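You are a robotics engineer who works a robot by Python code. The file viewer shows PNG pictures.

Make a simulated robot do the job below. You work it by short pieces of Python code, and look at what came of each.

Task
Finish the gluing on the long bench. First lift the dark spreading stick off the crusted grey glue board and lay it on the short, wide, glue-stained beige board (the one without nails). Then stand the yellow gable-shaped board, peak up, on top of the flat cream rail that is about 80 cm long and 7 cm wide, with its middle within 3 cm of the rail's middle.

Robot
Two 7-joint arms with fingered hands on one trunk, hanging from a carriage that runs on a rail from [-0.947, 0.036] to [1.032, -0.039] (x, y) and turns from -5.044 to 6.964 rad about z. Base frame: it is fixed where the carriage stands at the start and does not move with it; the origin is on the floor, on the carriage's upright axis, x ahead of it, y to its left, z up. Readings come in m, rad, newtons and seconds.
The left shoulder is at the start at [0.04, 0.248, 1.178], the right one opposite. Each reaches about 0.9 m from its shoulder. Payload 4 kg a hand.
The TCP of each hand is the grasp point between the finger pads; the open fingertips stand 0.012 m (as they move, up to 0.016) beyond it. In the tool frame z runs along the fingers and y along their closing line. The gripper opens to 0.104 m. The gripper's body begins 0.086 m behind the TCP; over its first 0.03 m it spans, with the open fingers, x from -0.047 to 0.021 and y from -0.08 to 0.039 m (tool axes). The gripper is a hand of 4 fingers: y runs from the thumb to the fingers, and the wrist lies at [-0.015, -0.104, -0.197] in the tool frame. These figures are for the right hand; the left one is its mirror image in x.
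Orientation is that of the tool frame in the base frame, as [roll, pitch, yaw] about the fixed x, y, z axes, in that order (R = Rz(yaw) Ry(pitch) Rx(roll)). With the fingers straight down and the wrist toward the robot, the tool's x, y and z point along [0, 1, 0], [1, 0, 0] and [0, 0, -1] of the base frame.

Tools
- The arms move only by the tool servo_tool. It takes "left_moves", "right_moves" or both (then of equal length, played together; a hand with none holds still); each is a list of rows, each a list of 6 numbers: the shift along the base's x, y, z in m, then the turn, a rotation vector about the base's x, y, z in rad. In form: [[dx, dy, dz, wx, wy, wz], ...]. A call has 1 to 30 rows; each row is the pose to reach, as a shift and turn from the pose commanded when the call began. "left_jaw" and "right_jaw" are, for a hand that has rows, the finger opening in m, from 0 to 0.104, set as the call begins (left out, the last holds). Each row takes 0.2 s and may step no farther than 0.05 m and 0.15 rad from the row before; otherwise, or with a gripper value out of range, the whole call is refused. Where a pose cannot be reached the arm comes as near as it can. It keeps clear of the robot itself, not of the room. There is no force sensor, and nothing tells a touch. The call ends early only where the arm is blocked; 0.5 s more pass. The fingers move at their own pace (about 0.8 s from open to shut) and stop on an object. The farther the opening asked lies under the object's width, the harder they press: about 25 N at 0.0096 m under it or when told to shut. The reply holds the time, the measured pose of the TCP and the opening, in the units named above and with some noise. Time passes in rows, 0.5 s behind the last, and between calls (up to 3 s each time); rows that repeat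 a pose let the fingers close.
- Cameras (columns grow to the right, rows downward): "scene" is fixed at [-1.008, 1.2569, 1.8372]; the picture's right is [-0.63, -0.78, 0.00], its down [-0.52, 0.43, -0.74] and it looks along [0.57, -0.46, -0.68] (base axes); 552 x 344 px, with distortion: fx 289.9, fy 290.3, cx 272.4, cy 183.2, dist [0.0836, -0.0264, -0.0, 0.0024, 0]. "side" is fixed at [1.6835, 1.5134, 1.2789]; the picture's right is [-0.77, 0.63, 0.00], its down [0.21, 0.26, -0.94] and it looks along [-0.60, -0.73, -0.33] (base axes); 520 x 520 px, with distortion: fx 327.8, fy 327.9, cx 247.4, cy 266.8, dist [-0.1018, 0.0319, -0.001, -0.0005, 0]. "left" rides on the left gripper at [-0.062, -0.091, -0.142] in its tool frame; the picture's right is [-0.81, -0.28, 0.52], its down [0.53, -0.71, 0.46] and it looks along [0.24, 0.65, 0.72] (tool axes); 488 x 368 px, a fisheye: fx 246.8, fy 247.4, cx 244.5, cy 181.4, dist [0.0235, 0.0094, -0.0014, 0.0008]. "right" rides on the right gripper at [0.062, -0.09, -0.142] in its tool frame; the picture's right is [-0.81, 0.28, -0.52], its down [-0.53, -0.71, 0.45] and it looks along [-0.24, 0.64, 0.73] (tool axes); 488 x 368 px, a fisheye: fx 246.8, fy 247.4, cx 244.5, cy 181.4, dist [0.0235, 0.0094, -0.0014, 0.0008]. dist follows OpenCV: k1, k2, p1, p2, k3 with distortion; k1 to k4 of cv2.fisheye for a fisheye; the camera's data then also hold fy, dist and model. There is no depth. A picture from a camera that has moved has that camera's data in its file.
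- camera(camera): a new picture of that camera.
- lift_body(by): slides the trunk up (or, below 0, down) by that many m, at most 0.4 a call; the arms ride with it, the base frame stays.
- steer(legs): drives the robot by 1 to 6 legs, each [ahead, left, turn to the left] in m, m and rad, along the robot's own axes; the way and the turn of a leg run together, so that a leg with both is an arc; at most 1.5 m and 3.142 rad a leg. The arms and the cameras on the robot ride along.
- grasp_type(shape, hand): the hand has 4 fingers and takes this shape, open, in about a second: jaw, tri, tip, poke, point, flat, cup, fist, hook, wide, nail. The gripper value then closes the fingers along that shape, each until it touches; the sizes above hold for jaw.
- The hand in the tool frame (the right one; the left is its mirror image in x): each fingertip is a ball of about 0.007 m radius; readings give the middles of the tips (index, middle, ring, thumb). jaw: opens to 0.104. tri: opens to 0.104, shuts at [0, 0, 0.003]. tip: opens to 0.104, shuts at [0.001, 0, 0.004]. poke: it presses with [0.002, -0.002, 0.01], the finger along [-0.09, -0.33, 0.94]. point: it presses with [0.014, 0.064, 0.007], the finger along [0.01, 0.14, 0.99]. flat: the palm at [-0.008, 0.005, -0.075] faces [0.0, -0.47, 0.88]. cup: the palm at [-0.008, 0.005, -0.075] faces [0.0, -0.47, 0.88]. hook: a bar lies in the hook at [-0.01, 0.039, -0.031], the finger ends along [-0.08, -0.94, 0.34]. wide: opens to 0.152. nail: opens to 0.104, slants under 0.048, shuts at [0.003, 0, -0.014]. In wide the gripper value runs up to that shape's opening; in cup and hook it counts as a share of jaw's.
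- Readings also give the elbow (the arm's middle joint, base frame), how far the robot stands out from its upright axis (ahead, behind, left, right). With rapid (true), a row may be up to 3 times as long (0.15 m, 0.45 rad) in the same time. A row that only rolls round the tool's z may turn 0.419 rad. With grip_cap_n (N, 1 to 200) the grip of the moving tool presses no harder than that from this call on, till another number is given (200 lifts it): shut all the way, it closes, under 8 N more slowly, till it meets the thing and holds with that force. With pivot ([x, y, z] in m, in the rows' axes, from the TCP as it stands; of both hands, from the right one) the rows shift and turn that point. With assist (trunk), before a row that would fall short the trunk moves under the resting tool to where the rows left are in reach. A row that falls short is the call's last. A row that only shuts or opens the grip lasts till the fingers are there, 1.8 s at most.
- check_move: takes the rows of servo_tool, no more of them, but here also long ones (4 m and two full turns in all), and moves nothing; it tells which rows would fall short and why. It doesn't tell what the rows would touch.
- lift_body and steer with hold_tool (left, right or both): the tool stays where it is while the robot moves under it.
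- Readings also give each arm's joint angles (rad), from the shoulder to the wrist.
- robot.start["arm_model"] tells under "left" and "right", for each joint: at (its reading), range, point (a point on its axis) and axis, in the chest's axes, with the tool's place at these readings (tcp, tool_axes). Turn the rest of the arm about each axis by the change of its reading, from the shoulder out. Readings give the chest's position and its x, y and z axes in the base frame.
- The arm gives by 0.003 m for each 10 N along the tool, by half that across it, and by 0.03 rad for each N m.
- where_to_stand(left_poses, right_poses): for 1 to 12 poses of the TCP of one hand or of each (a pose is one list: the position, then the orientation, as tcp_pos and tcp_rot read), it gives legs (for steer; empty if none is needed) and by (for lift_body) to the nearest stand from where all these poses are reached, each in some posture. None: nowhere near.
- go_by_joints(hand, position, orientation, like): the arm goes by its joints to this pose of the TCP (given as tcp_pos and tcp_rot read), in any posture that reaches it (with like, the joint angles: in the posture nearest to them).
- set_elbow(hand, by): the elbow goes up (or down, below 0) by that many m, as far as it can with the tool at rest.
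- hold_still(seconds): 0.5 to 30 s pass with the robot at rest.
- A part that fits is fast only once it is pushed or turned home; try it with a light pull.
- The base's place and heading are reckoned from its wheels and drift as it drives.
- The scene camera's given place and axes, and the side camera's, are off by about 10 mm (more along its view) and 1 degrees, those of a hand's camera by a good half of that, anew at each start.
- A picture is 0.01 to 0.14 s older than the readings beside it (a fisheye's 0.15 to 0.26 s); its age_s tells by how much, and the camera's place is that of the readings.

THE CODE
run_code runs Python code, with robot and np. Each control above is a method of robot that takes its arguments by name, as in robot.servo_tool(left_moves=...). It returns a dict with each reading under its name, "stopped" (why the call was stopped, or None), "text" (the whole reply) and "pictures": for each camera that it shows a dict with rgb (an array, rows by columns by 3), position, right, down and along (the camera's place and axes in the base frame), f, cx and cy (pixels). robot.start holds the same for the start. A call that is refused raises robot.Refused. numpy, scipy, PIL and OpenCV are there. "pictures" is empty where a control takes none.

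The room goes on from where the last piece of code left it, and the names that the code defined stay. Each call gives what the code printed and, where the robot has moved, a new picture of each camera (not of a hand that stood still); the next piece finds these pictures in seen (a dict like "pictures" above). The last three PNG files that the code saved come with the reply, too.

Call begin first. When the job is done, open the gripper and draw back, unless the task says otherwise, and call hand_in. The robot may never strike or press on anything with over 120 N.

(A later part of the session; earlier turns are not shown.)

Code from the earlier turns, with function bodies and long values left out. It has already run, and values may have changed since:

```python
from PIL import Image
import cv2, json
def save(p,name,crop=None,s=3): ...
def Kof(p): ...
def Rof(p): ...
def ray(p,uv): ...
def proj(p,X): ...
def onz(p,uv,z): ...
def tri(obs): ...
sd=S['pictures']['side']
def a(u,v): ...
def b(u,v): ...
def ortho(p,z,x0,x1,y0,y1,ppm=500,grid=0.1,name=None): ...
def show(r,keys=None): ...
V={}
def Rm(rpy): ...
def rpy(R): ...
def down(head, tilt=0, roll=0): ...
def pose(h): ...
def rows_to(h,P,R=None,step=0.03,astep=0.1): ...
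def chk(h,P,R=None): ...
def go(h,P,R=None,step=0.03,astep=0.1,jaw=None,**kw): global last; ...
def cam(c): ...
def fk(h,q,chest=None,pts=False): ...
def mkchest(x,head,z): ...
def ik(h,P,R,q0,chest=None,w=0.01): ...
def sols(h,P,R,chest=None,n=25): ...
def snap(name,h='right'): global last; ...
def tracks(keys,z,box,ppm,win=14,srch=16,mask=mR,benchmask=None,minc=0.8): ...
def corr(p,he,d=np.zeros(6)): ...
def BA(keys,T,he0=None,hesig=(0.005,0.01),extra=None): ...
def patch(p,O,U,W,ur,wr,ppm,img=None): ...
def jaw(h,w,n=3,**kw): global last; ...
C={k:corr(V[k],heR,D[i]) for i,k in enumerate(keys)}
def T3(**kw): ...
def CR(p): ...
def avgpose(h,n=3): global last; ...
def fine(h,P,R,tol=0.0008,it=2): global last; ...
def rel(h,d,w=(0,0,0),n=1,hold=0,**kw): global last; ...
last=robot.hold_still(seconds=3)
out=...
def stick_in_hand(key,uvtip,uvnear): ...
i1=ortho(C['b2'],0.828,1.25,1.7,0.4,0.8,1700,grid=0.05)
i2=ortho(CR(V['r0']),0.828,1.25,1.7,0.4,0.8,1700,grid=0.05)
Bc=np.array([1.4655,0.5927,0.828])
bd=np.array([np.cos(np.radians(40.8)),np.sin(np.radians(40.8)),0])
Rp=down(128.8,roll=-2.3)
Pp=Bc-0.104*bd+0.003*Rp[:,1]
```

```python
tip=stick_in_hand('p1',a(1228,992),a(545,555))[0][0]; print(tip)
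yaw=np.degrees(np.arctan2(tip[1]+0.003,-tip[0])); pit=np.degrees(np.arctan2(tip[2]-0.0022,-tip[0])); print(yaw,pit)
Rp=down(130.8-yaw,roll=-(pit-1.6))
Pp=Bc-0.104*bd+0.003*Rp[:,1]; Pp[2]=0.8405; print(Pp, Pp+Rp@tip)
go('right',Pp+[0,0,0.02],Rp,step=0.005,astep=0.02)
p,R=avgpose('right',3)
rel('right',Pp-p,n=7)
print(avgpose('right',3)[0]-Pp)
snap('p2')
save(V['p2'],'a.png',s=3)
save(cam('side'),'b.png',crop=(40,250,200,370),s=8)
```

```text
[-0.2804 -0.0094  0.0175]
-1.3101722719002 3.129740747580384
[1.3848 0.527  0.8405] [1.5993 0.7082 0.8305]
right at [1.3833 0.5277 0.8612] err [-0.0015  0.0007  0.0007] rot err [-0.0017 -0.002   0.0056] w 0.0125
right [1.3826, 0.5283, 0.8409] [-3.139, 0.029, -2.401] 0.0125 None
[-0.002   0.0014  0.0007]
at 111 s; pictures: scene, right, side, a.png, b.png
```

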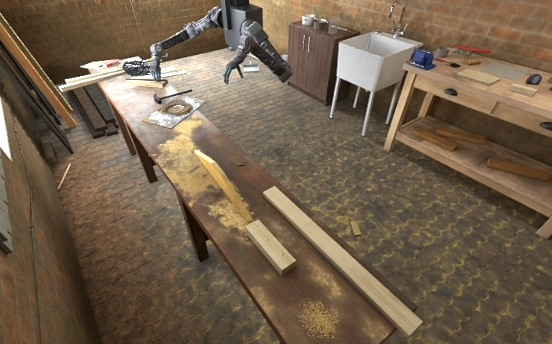

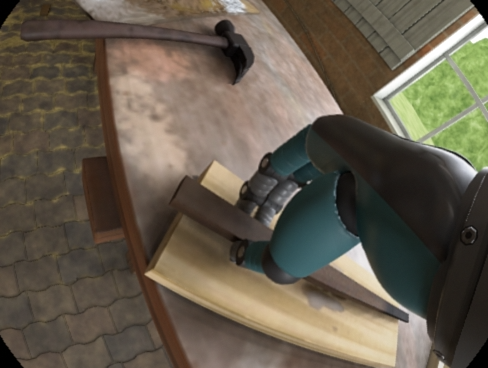

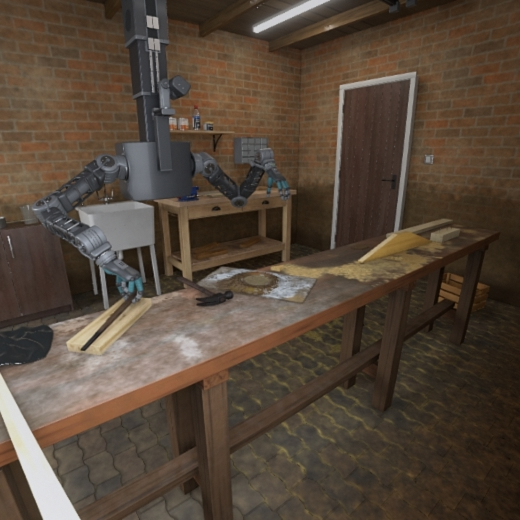

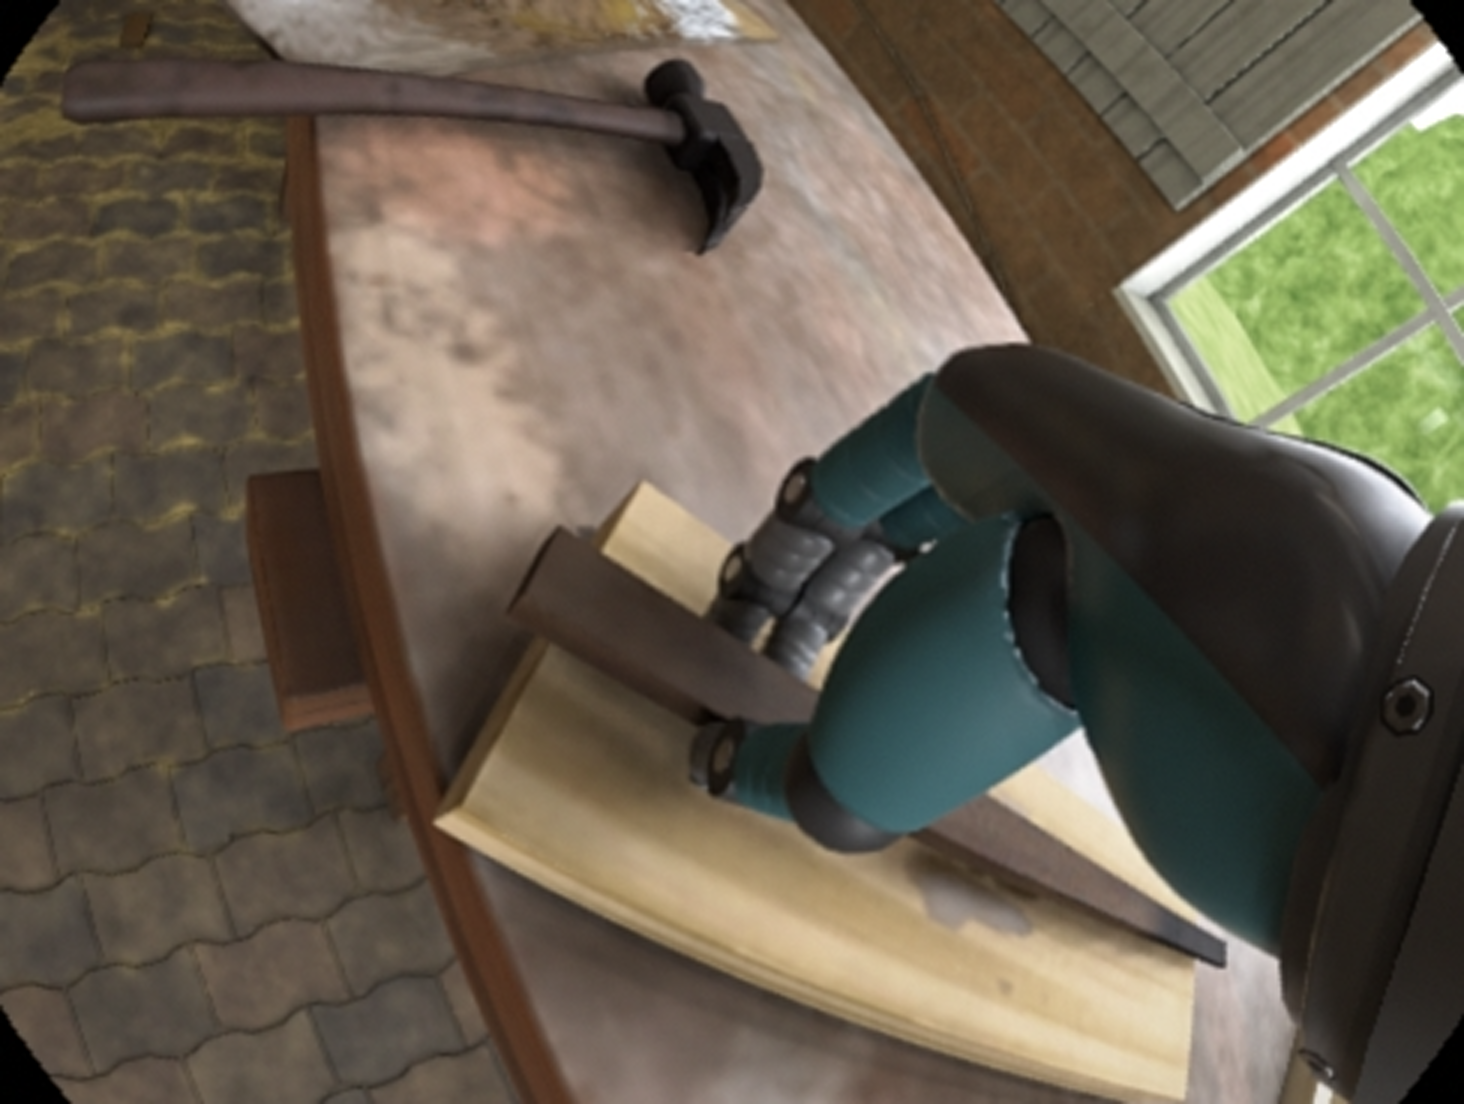

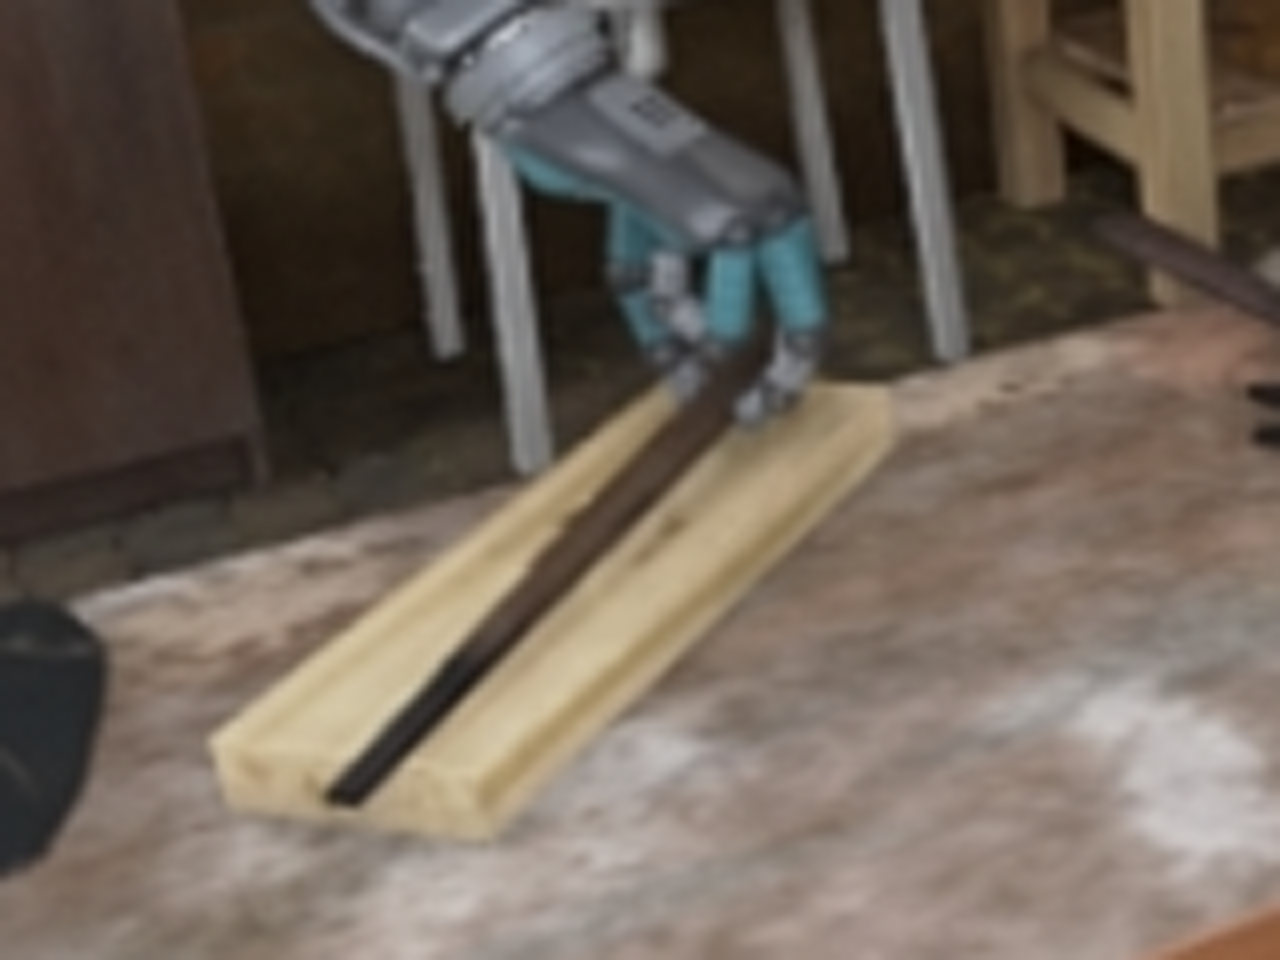

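```python
rel('right',[0,0,-0.0017],n=2)
jaw('right',0.02,n=3); jaw('right',0.026,n=3); jaw('right',0.042,n=3)
snap('p3')
rel('right',[0,0,0.09],n=7)
snap('p4')
save(V['p3'],'a.png',s=2)
save(cam('side'),'b.png',crop=(40,250,200,370),s=8)
```

```text
right [1.3831, 0.5274, 0.8399] [-3.141, 0.032, -2.402] 0.0125 None
0.02 -> 0.0216 [[0.0102, 0.0163, 0.0047], [-0.0062, 0.016, 0.0041], [-0.0247, -0.0049, -0.0654], [0.0005, -0.0183, 0.0025]] None
0.026 -> 0.0275 [[0.009, 0.0199, 0.0041], [-0.0086, 0.0203, 0.0041], [-0.0251, -0.0073, -0.0561], [0.0, -0.0212, 0.0028]] None
0.042 -> 0.0422 [[0.0087, 0.0283, 0.0046], [-0.0092, 0.0274, 0.0033], [-0.0251, -0.0073, -0.0561], [0.0002, -0.0287, 0.0035]] None
right [1.3863, 0.5271, 0.9311] [-3.139, 0.03, -2.4] 0.0422 None
at 118 s; pictures: scene, right, side, a.png, b.png
```

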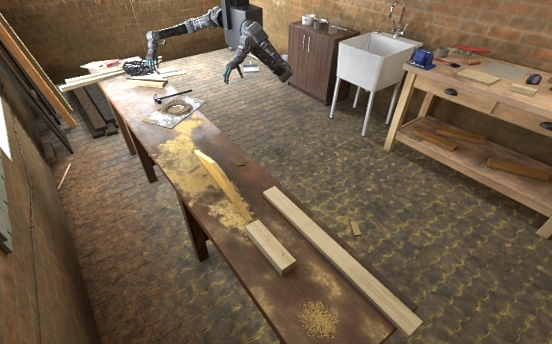

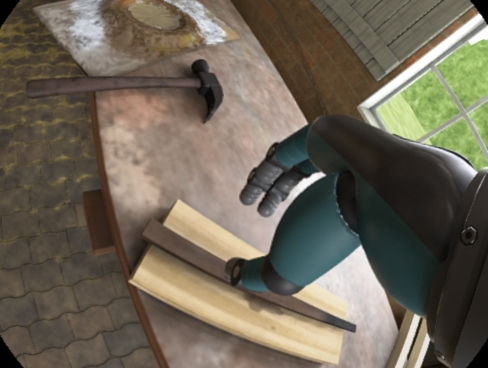

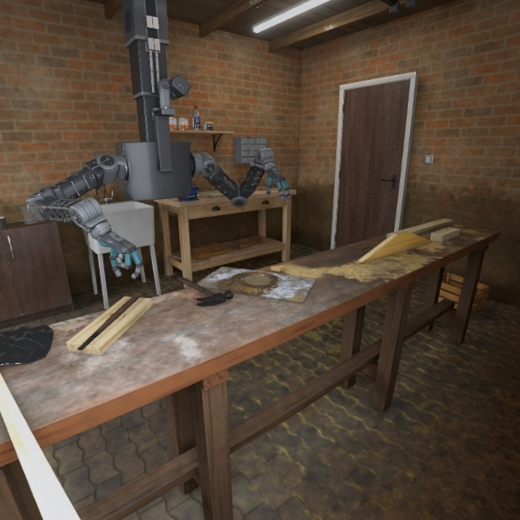

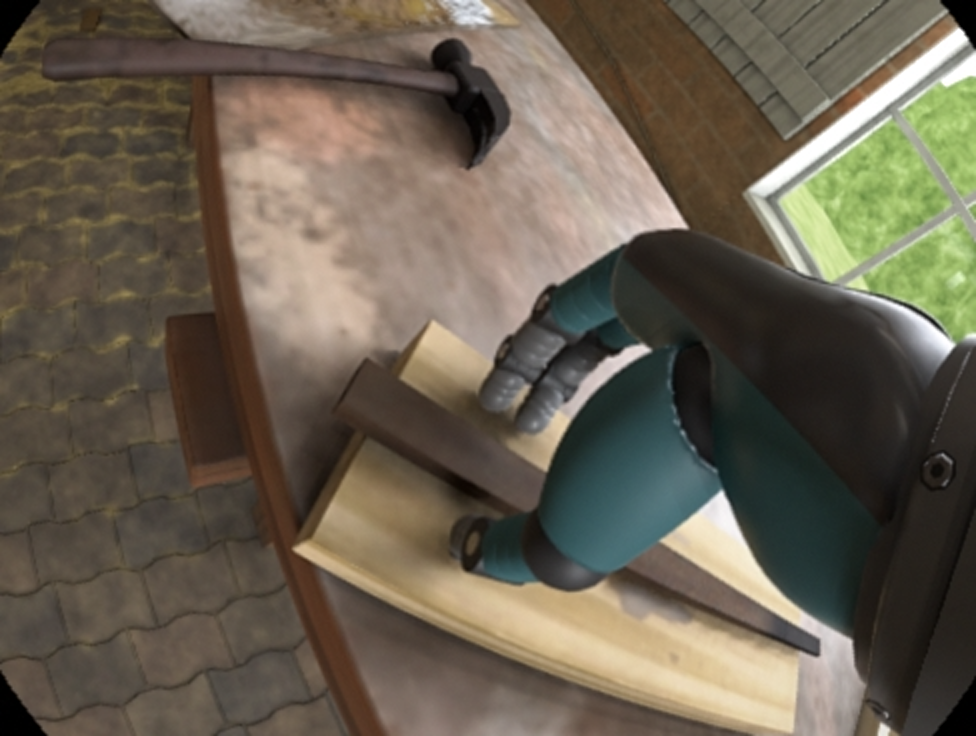

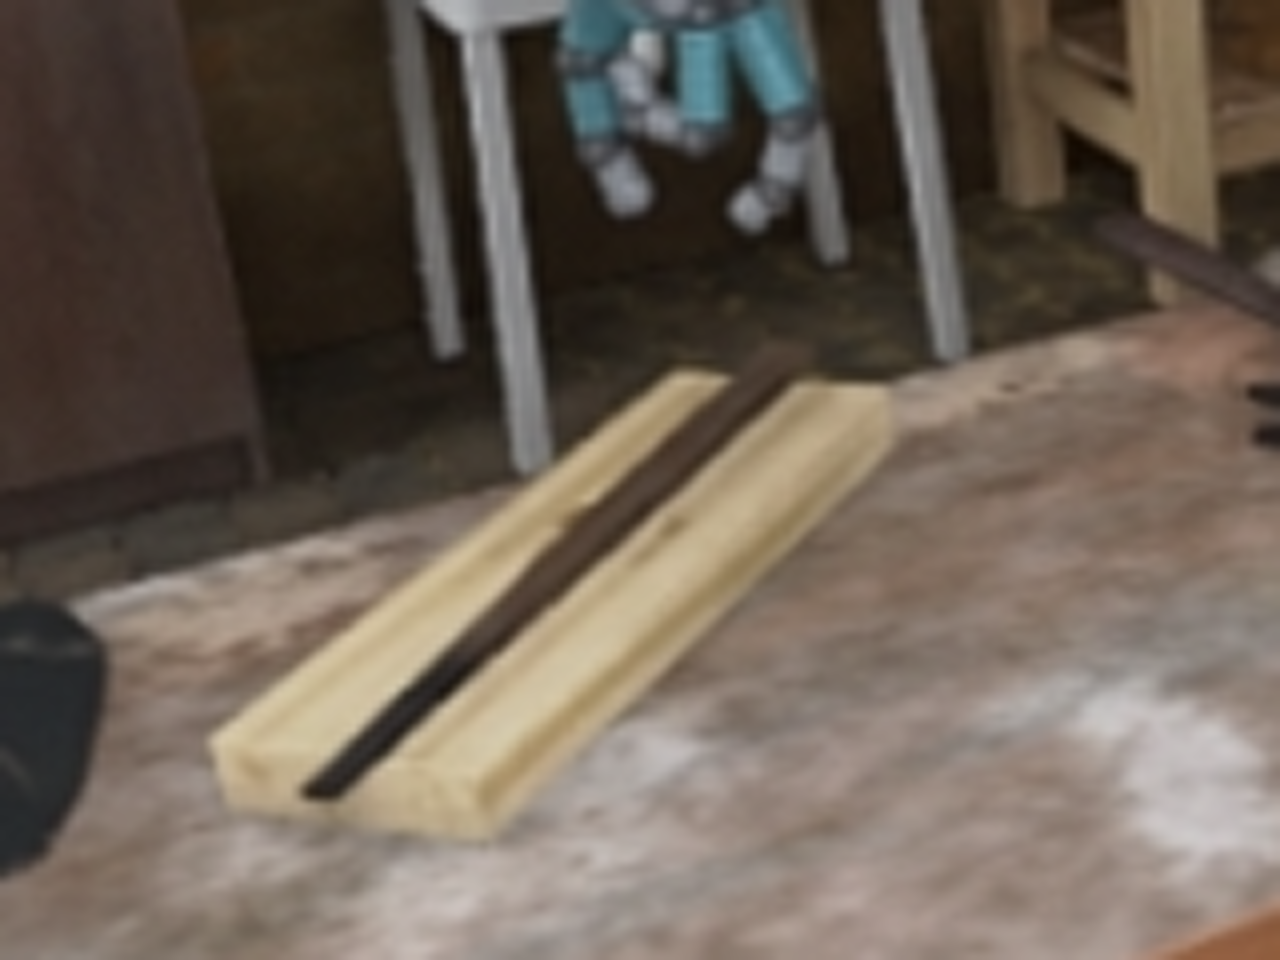

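```python
print('wall base',onz(sd,(440,277),0),onz(sd,(505,300),0),onz(sd,(310,250),0))
go('right',[1.25,0.48,1.12],down(88),step=0.035)
last=robot.grasp_type(shape='jaw',hand='right')
jaw('right',0.07,grip_cap_n=200)
for x,hd,z in [(-0.15,88,1.24),(-0.15,105,1.24),(-0.15,105,1.15)]:
    print(x,hd,z);o=sols('right',[0.07,0.76,0.87],down(86),mkchest(x,hd,z),n=10)
last=robot.steer(legs=[[0,1.05,0]]); show(last)
```

```text
wall base [-2.0288  0.3458  0.    ] [-1.8867  1.0119  0.    ] [-1.6963 -1.2542  0.    ]
right at [1.249  0.481  1.1199] err [-0.001   0.001  -0.0001] rot err [ 0.0026 -0.0001 -0.0027] w 0.0422
0.07 -> 0.0717 [[0.0063, 0.0421, 0.0034], [-0.0113, 0.042, 0.0035], [-0.028, 0.0425, 0.0003], [-0.0007, -0.043, 0.0038]] None
-0.15 88 1.24
  m 0.51 [ 0.89  0.11 -0.4   0.85  0.2  -1.05  0.3 ] elbow [0.13 0.31 1.06]
  m 0.35 [ 0.86 -0.05 -0.05  0.85 -0.07 -1.06  0.12] elbow [0.09 0.3  1.05]
  m 0.32 [ 0.86 -0.08  0.01  0.85 -0.12 -1.06  0.09] elbow [0.08 0.3  1.05]
  m 0.28 [ 1.58  0.27 -2.28  0.85  1.54 -0.55  0.87] elbow [0.18 0.35 1.22]
  m 0.00 [ 1.66 -0.32  2.57  0.85  1.06  0.36  2.71] elbow [0.02 0.35 1.24]
  m 0.00 [ 1.   -0.4   0.82  0.85  2.44  0.93  2.88] elbow [0.   0.31 1.09]
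-0.15 105 1.24
  m 0.91 [ 0.71  0.75 -0.66  1.32  0.56 -1.1   0.68] elbow [0.23 0.34 1.07]
  m 0.83 [ 0.6   0.6  -0.37  1.32  0.39 -1.17  0.52] elbow [0.2  0.33 1.03]
  m 0.28 [ 0.72  0.76 -0.68  1.32 -2.58  1.09 -2.45] elbow [0.23 0.34 1.07]
  m 0.19 [ 1.75  0.79 -2.38  1.32 -2.01  0.58 -1.86] elbow [0.23 0.4  1.26]
  m 0.14 [ 0.78 -0.26  0.8   1.32 -0.48 -1.14 -0.36] elbow [-0.04  0.32  1.03]
  m 0.07 [ 1.64 -0.33  2.18  1.32  1.99  0.56  2.09] elbow [-0.08  0.39  1.24]
-0.15 105 1.15
  m 0.59 [ 1.16  0.97 -1.2   1.42 -2.27  1.1  -2.28] elbow [0.27 0.36 1.08]
  m 0.44 [ 1.79  0.94 -2.13  1.42  1.17 -0.81  1.07] elbow [0.26 0.38 1.18]
  m 0.43 [ 0.9   0.87 -0.79  1.42 -2.43  1.22 -2.42] elbow [0.26 0.35 1.03]
  m 0.09 [-1.06  2.42  0.48  1.42 -1.73  0.56 -1.95] elbow [0.22 0.39 1.25]
  m 0.00 [ 1.06 -0.4   1.05  1.42 -0.73 -1.21 -0.54] elbow [-0.09  0.35  1.01]
  m 0.00 [ 0.73 -0.05  0.45  1.42  2.86  1.42  3.  ] elbow [0.01 0.34 0.93]
stopped None
  t 127.9
  left_tcp_pos [-0.4816, 0.3793, 1.0776]
  left_tcp_rot [3.141, 0.0, 3.074]
  left_width 0.1036
  left_elbow [-0.543, 0.0154, 1.0422]
  right_tcp_pos [0.2191, 0.5144, 1.1211]
  right_tcp_rot [3.138, -0.001, 3.089]
  right_width 0.0721
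  right_elbow [0.4742, 0.2054, 1.1588]
  right_joint angles [1.093, 0.929, -0.782, 2.093, 0.963, -1.656, 0.866]
  robot x, y, heading [-0.0374, 0.0013, 1.508]
  chest position [-0.0398, 0.0019, 1.2355]
at 128 s; pictures: scene, right, left, side
```

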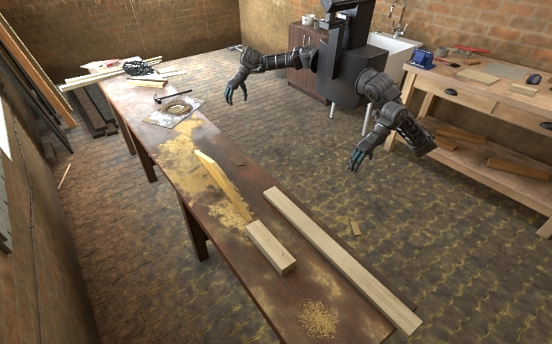

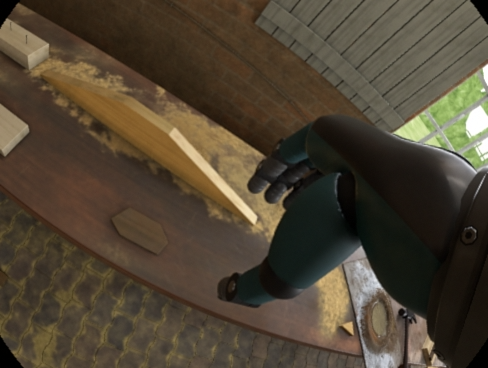

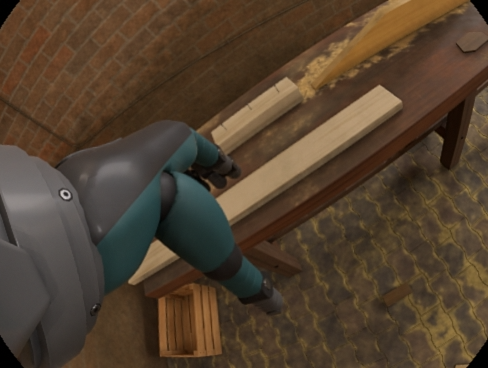

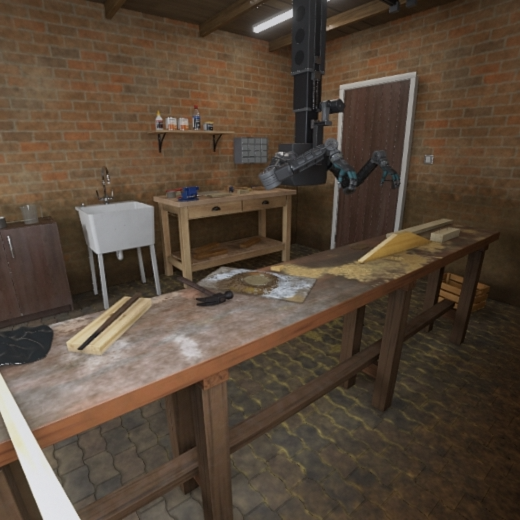

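```python
V['G_pre']=seen['right']; V['L_pre']=seen['left']
last=robot.steer(legs=[[0,0.70,0.02]]); show(last,['robot x, y, heading','chest position','left_elbow','left_tcp_pos'])
plan={'R0':([-0.45,0.52,1.12],down(88)),'R1':([-0.72,0.52,1.05],down(100)),'R2':([-0.55,0.50,0.97],down(88)),'R3':([-0.22,0.52,0.98],down(88)),'R4':([-0.25,0.55,1.05],down(135))}
for k,(P,R) in plan.items():
    t=chk('right',P,R); print(k,t.split('\n')[0])
    if not t.startswith('every'): continue
    go('right',P,R,step=0.035); snap(k); print(last['right_joint angles'],last['right_elbow'])
V['L2']=cam('left');V['L2']['tcp']=pose('left')
for k,n in zip(['R1','R3','R4'],'abc'):
    if k in V: save(V[k],n+'.png',s=3)
```

```text
stopped None
  robot x, y, heading [-0.7468, 0.0297, 1.523]
  chest position [-0.7483, 0.0274, 1.2356]
  left_elbow [-1.2515, 0.0276, 1.0411]
  left_tcp_pos [-1.2002, 0.3963, 1.0777]
R0 every row is in reach
right at [-0.4494  0.5186  1.1185] err [ 0.0006 -0.0014 -0.0015] rot err [0.0046 0.0008 0.0003] w 0.0721
[0.998, 1.127, -0.682, 2.171, 1.07, -1.573, 0.813] [-0.2086, 0.1855, 1.1734]
R1 every row is in reach
right at [-0.7211  0.5218  1.0502] err [-0.0011  0.0018  0.0002] rot err [-0.0071 -0.0033 -0.0009] w 0.0721
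[1.122, 0.436, -1.087, 2.026, 0.707, -1.702, 1.044] [-0.3778, 0.3326, 1.1151]
R2 every row is in reach
right at [-0.5515  0.501   0.9675] err [-0.0015  0.001  -0.0025] rot err [ 0.0024 -0.0051  0.0033] w 0.0721
[0.846, 0.942, -1.018, 2.243, 0.63, -1.478, 1.101] [-0.2438, 0.2159, 1.1073]
R3 every row is in reach
right at [-0.219   0.52    0.9812] err [0.001  0.     0.0012] rot err [-0.0074  0.0043 -0.0047] w 0.0721
[0.686, 1.583, -0.843, 1.808, 1.358, -0.798, 0.311] [-0.1739, 0.0648, 1.2337]
R4 every row is in reach
right at [-0.2504  0.5504  1.0515] err [-0.0004  0.0004  0.0015] rot err [ 0.0096 -0.0003  0.0052] w 0.0721
[0.909, 1.309, -0.733, 1.468, 1.838, -1.269, -0.792] [-0.1892, 0.1352, 1.1918]
at 144 s; pictures: scene, right, left, side, a.png, b.png, c.png
```

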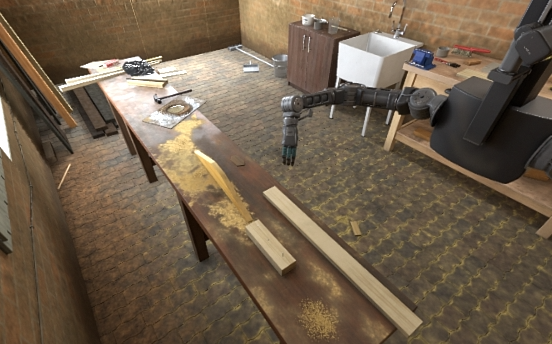

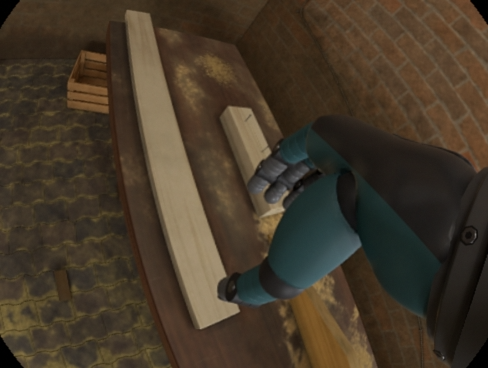

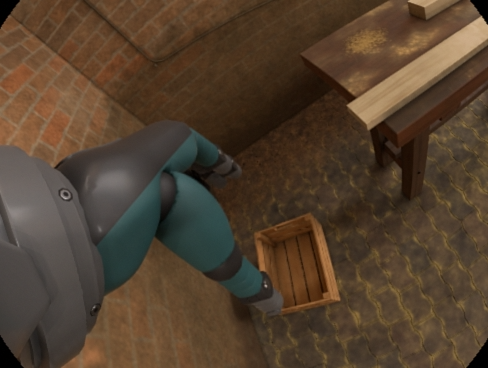

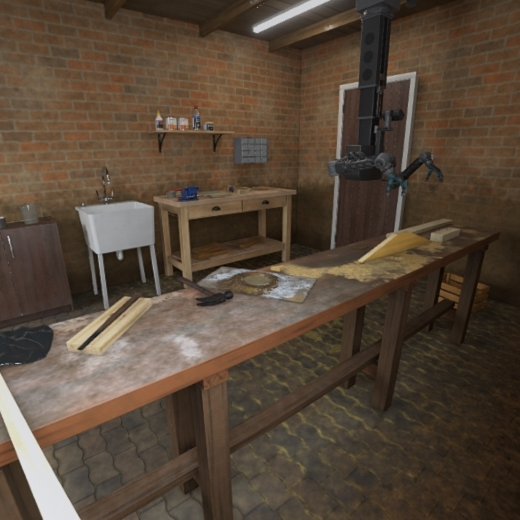

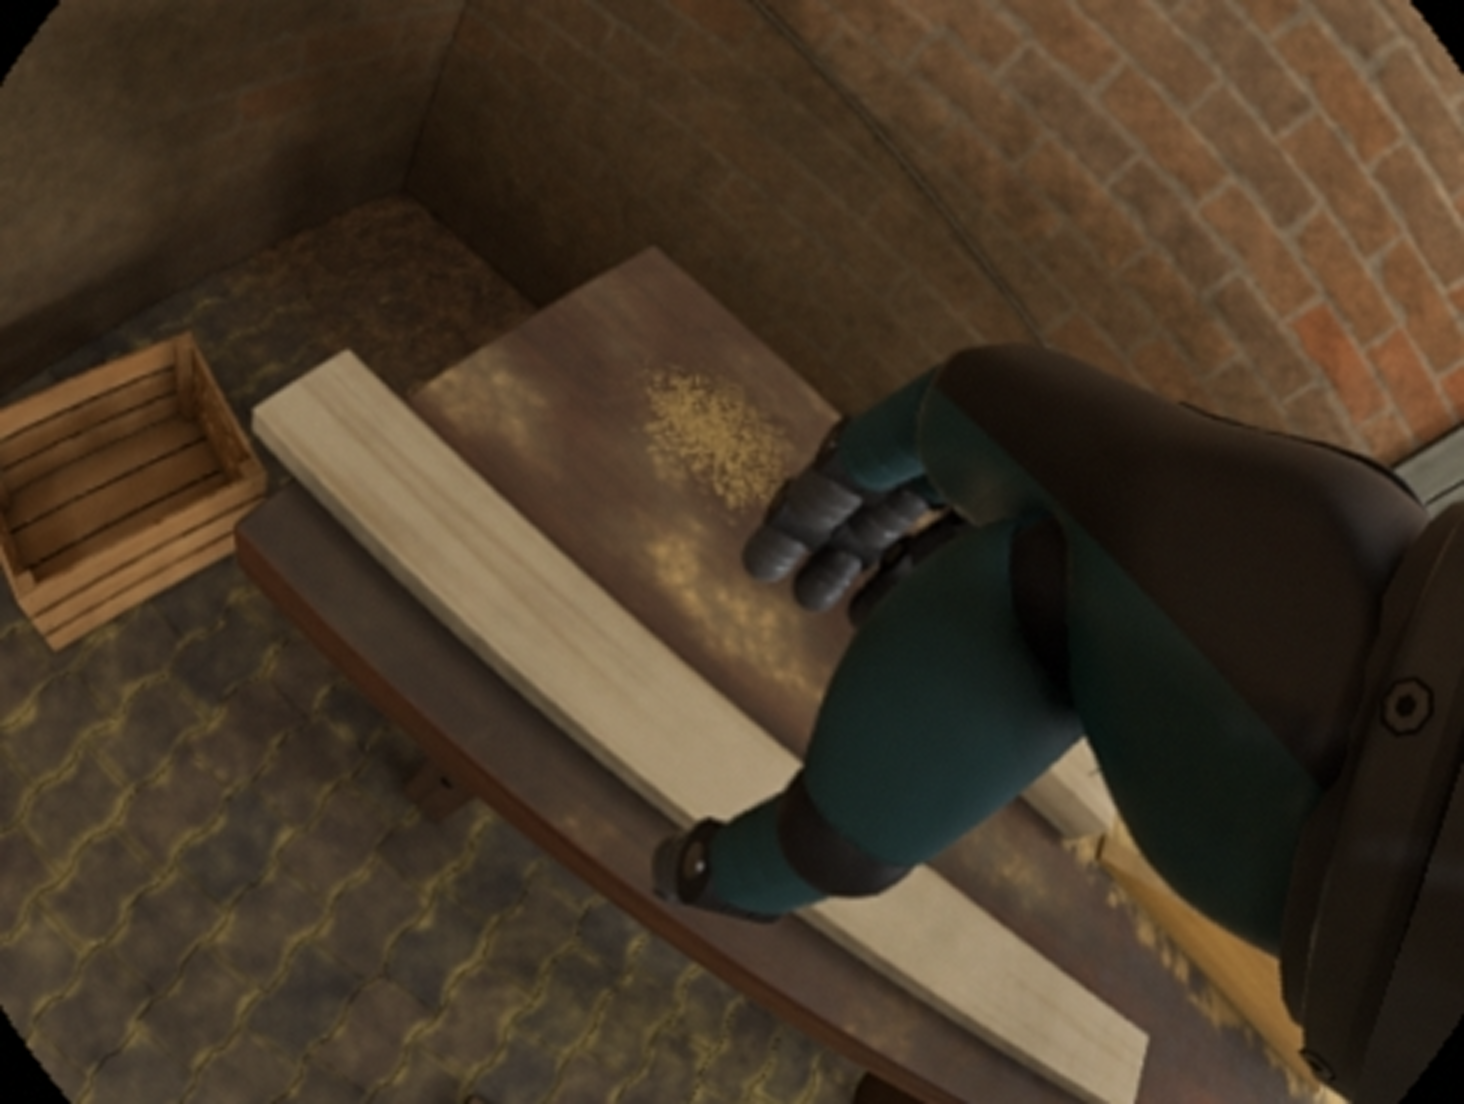

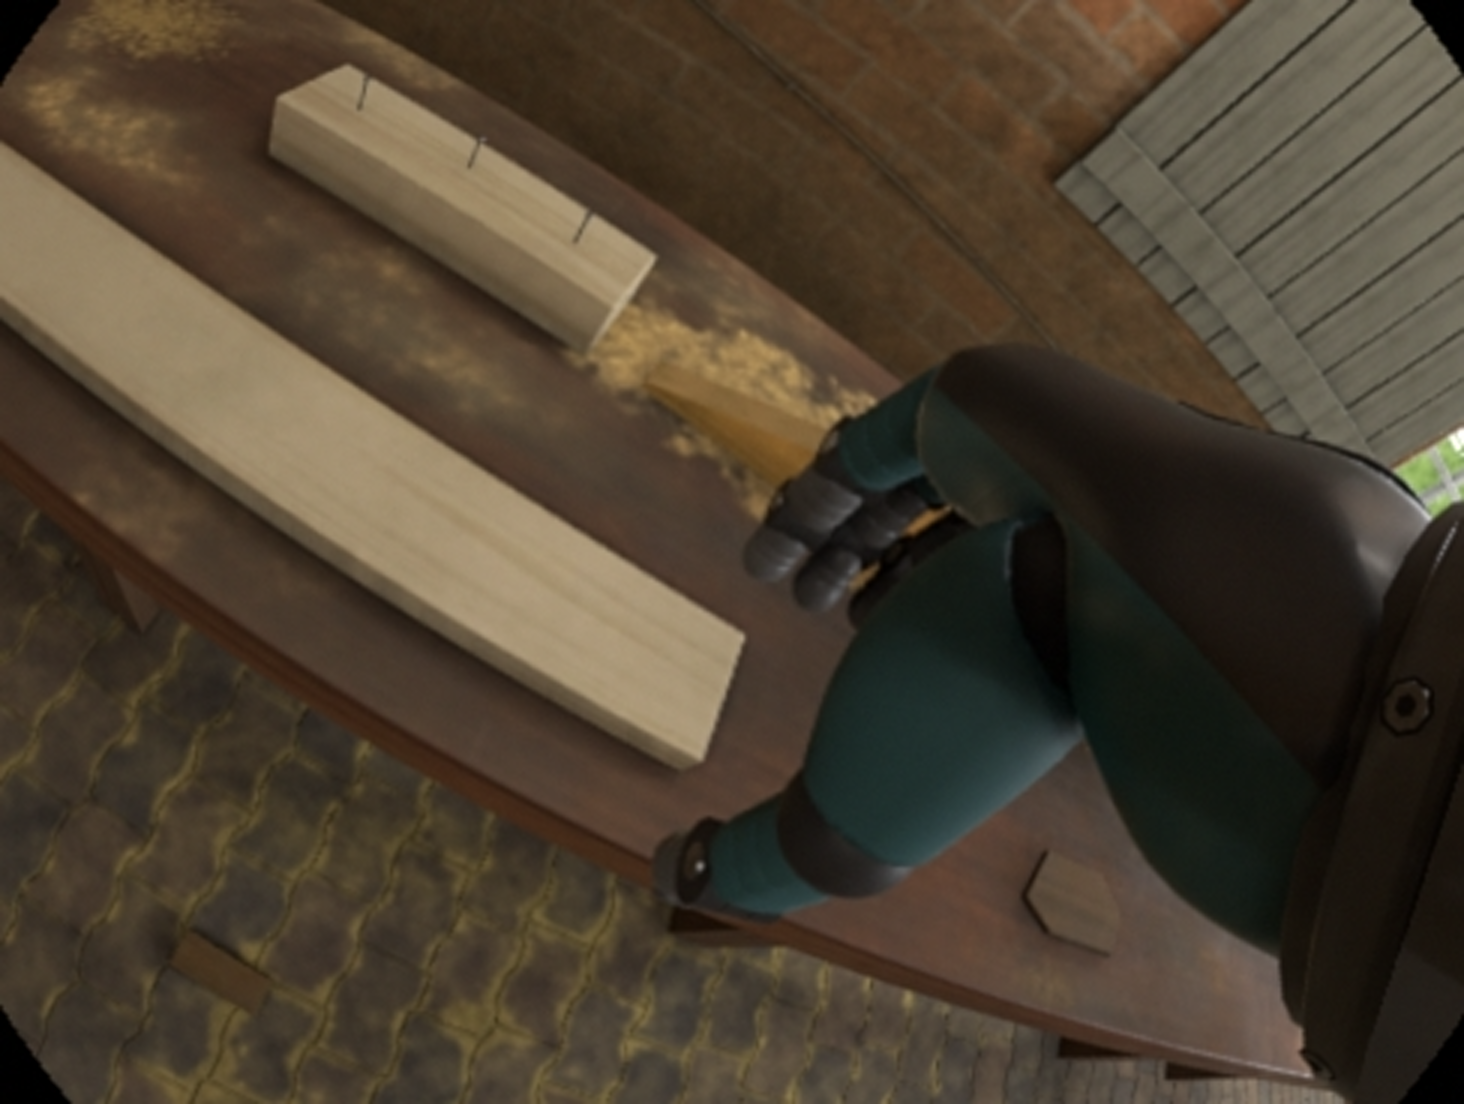

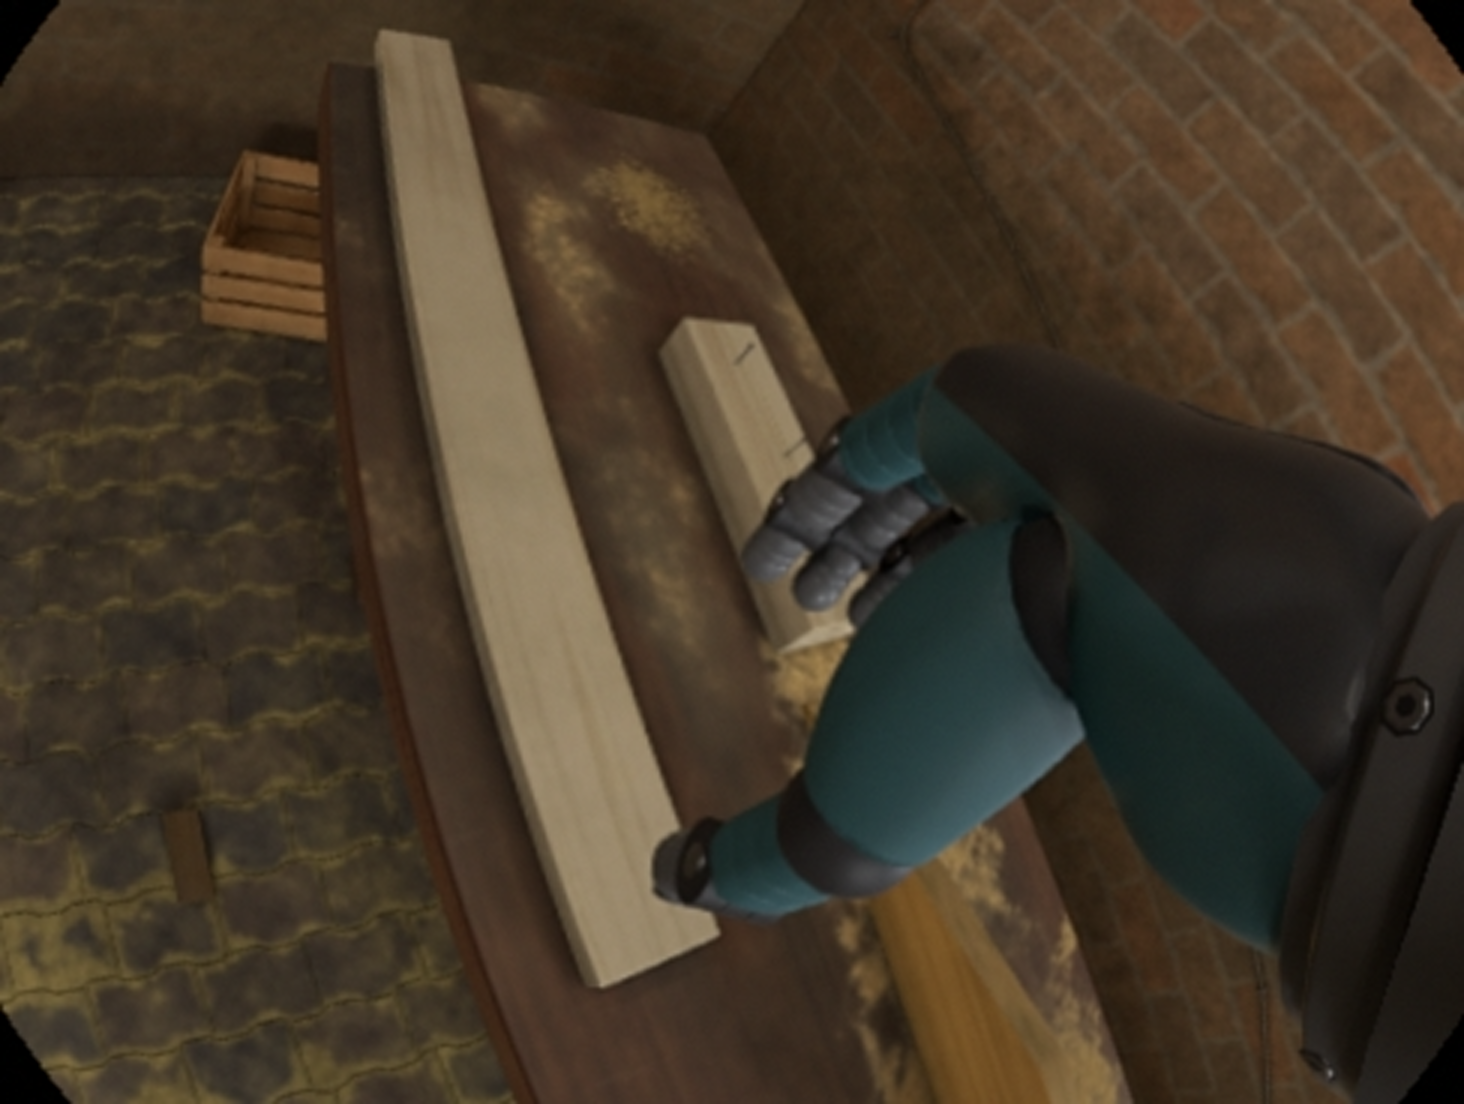

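```python
for k in ['R0','R1','R2','R3','R4']: C[k]=CR(V[k])
print('rail left near/far'); rLn=T3(R1=(257,409),R4=(381,31)); rLf=T3(R1=(350,350),R4=(449,42))
print('rail right near/far'); rRn=T3(R3=(703,760),R4=(601,987)); rRf=T3(R1=(1148,1036),R3=(746,635),R4=(719,934))
print('block'); bk1=T3(R3=(278,97),R4=(686,319)); bk2=T3(R3=(348,64),R4=(752,326)); bk3=T3(R3=(585,352),R4=(778,653),R1=(1066,838))
print('nail'); T3(R3=(367,77),R4=(752,345))
print('gable left tip',T3(R3=(646,386),R1=(1100,860)))
print('bench corners',T3(R1=(236,525),R4=(331,63)),T3(R1=(655,246),R4=(704,134)))
ims=[ortho(C[k],0.825,-1.05,-0.05,0.5,0.72,1500,grid=0.05) for k in ['R0','R1','R2','R3','R4']]
Image.fromarray(np.vstack(ims)).save('a.png')
```

```text
rail left near/far
[-0.9749  0.6023  0.8194] [-0.1  0.2  0.1 -0.1]
[-0.9715  0.6752  0.8206] [-0.2  0.2  0.2 -0.1]
rail right near/far
[-0.1556  0.5693  0.8192] [ 0.  -0.6 -0.4  0.4]
[-0.1535  0.6424  0.8216] [-0.1  0.   0.2 -0.7 -0.5  0.4]
block
[-0.5728  0.8056  0.8274] [-0.1 -0.2  0.   0.1]
[-0.5629  0.8661  0.8354] [-0.1 -0.2  0.   0.2]
[-0.3001  0.7813  0.7965] [ 0.4  0.1 -0.9  0.   0.3 -0.5]
nail
[-0.5214  0.828   0.8587] [-0.1 -0.2  0.   0.1]
[-0.2572  0.777   0.805 ] [ 0.4 -0.5 -0.3  0.3]
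gable left tip [-0.2572  0.777   0.805 ]
[-0.9362  0.5533  0.7968] [ 0.2 -0.3 -0.2  0. ]
[-0.9162  0.9949  0.8031] [-0.1  0.2  0.1 -0.1]
bench corners [-0.9362  0.5533  0.7968] [-0.9162  0.9949  0.8031]
at 144 s; pictures: a.png
```

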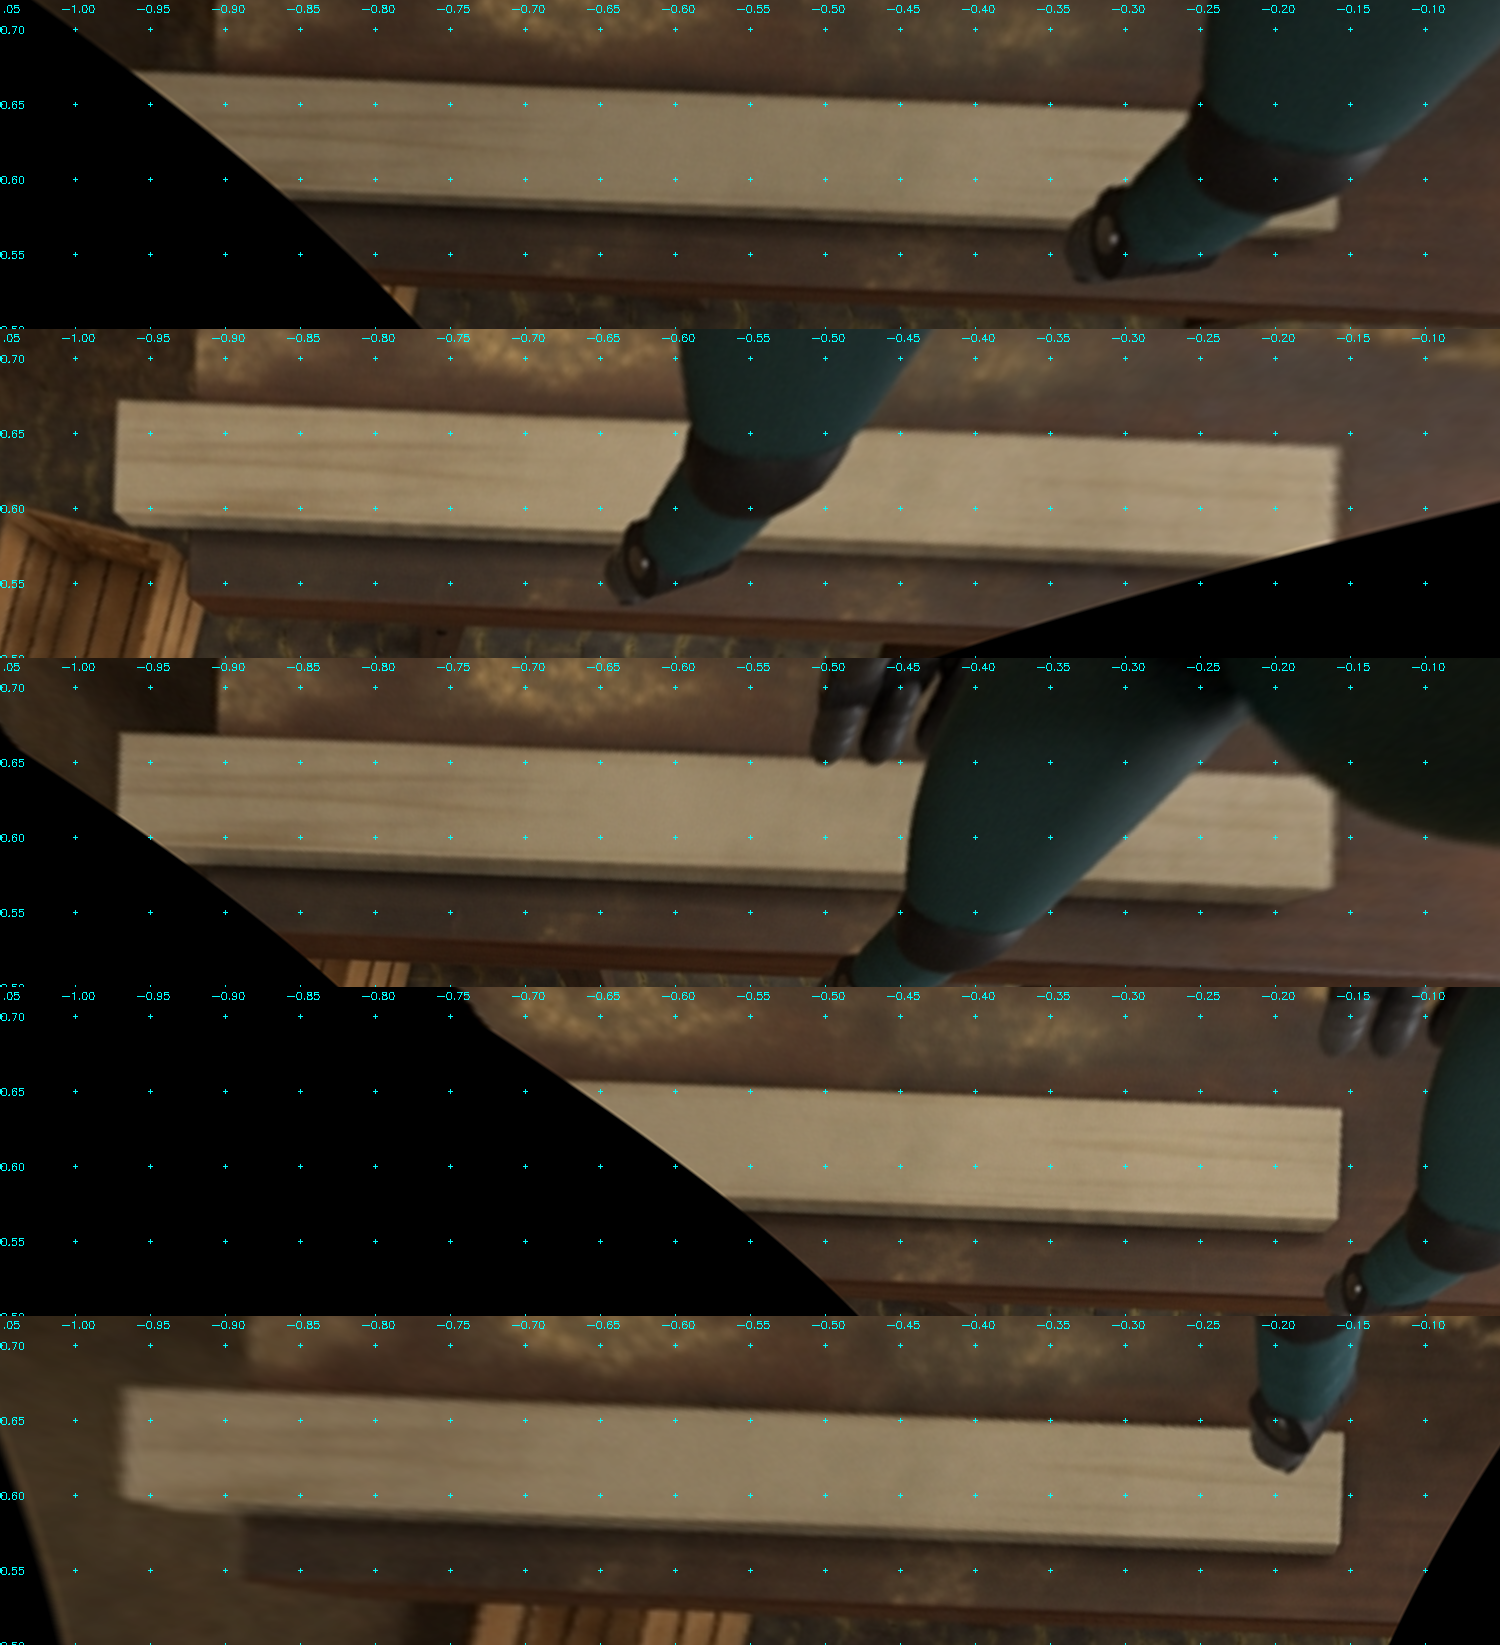

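```python
railC=(rLn+rLf+rRn+rRf)/4; print(railC)
go('right',[-0.52,0.52,1.10],down(88),step=0.035)
last=robot.steer(legs=[[0,-0.62,0],[0,0,0.2]]); show(last,['robot x, y, heading','chest position','right_tcp_pos','right_tcp_rot'])
plan={'G0':([0.10,0.55,1.08],down(88)),'G1':([0.30,0.56,1.02],down(95)),'G2':([-0.10,0.58,1.0],down(80)),'G3':([0.14,0.58,0.93],down(88)),'G4':([0.25,0.72,1.05],down(125))}
for k,(P,R) in plan.items():
    t=chk('right',P,R); print(k,t.split('\n')[0])
    if not t.startswith('every'): continue
    if k=='G4': go('right',[0.16,0.60,1.05],down(100),step=0.035)
    go('right',P,R,step=0.035); C[k]=CR(snap(k)); print(last['right_joint angles'],last['right_elbow'])
for k,n in zip(['G1','G3','G4'],'abc'):
    if k in V: save(V[k],n+'.png',s=3)
```

```text
[-0.5639  0.6223  0.8202]
right at [-0.5202  0.5199  1.0985] err [-0.0002 -0.0001 -0.0015] rot err [-0.0005  0.003  -0.0007] w 0.0721
stopped None
  robot x, y, heading [-0.145, 0.0049, 1.709]
  chest position [-0.1425, 0.0055, 1.2338]
  right_tcp_pos [-0.0056, 0.5298, 1.099]
  right_tcp_rot [-3.141, -0.002, -2.993]
G0 every row is in reach
right at [0.0977 0.5506 1.0775] err [-0.0023  0.0006 -0.0025] rot err [-0.0024  0.0071  0.0033] w 0.0721
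[1.025, 1.243, -0.845, 2.173, 1.004, -1.475, 0.986] [0.3811, 0.2367, 1.1849]
G1 every row is in reach
right at [0.3013 0.5629 1.0234] err [0.0013 0.0029 0.0034] rot err [ 0.0038 -0.0027 -0.0057] w 0.0721
[0.806, 1.707, -0.908, 1.908, 1.395, -0.833, 0.384] [0.4192, 0.1221, 1.2619]
G2 every row is in reach
right at [-0.1     0.579   1.0013] err [ 0.     -0.001   0.0013] rot err [-0.0024  0.0014 -0.0011] w 0.0721
[1.068, 0.581, -1.098, 1.895, 0.569, -1.74, 1.319] [0.2161, 0.3528, 1.1092]
G3 every row is in reach
right at [0.1402 0.5771 0.9297] err [ 0.0002 -0.0029 -0.0003] rot err [-0.0006 -0.001   0.0023] w 0.0721
[0.805, 1.288, -1.019, 2.021, 0.771, -1.091, 1.012] [0.3862, 0.2109, 1.1628]
G4 every row is in reach
right at [0.159  0.5989 1.0468] err [-0.001  -0.0011 -0.0032] rot err [-0.0017  0.0007 -0.0009] w 0.0721
right at [0.2508 0.7201 1.0528] err [0.0008 0.0001 0.0028] rot err [-0.0061  0.0042  0.0047] w 0.0721
[1.18, 1.005, -0.848, 1.1, 1.517, -1.243, -0.518] [0.3344, 0.2989, 1.1789]
at 163 s; pictures: scene, right, left, side, a.png, b.png, c.png
```

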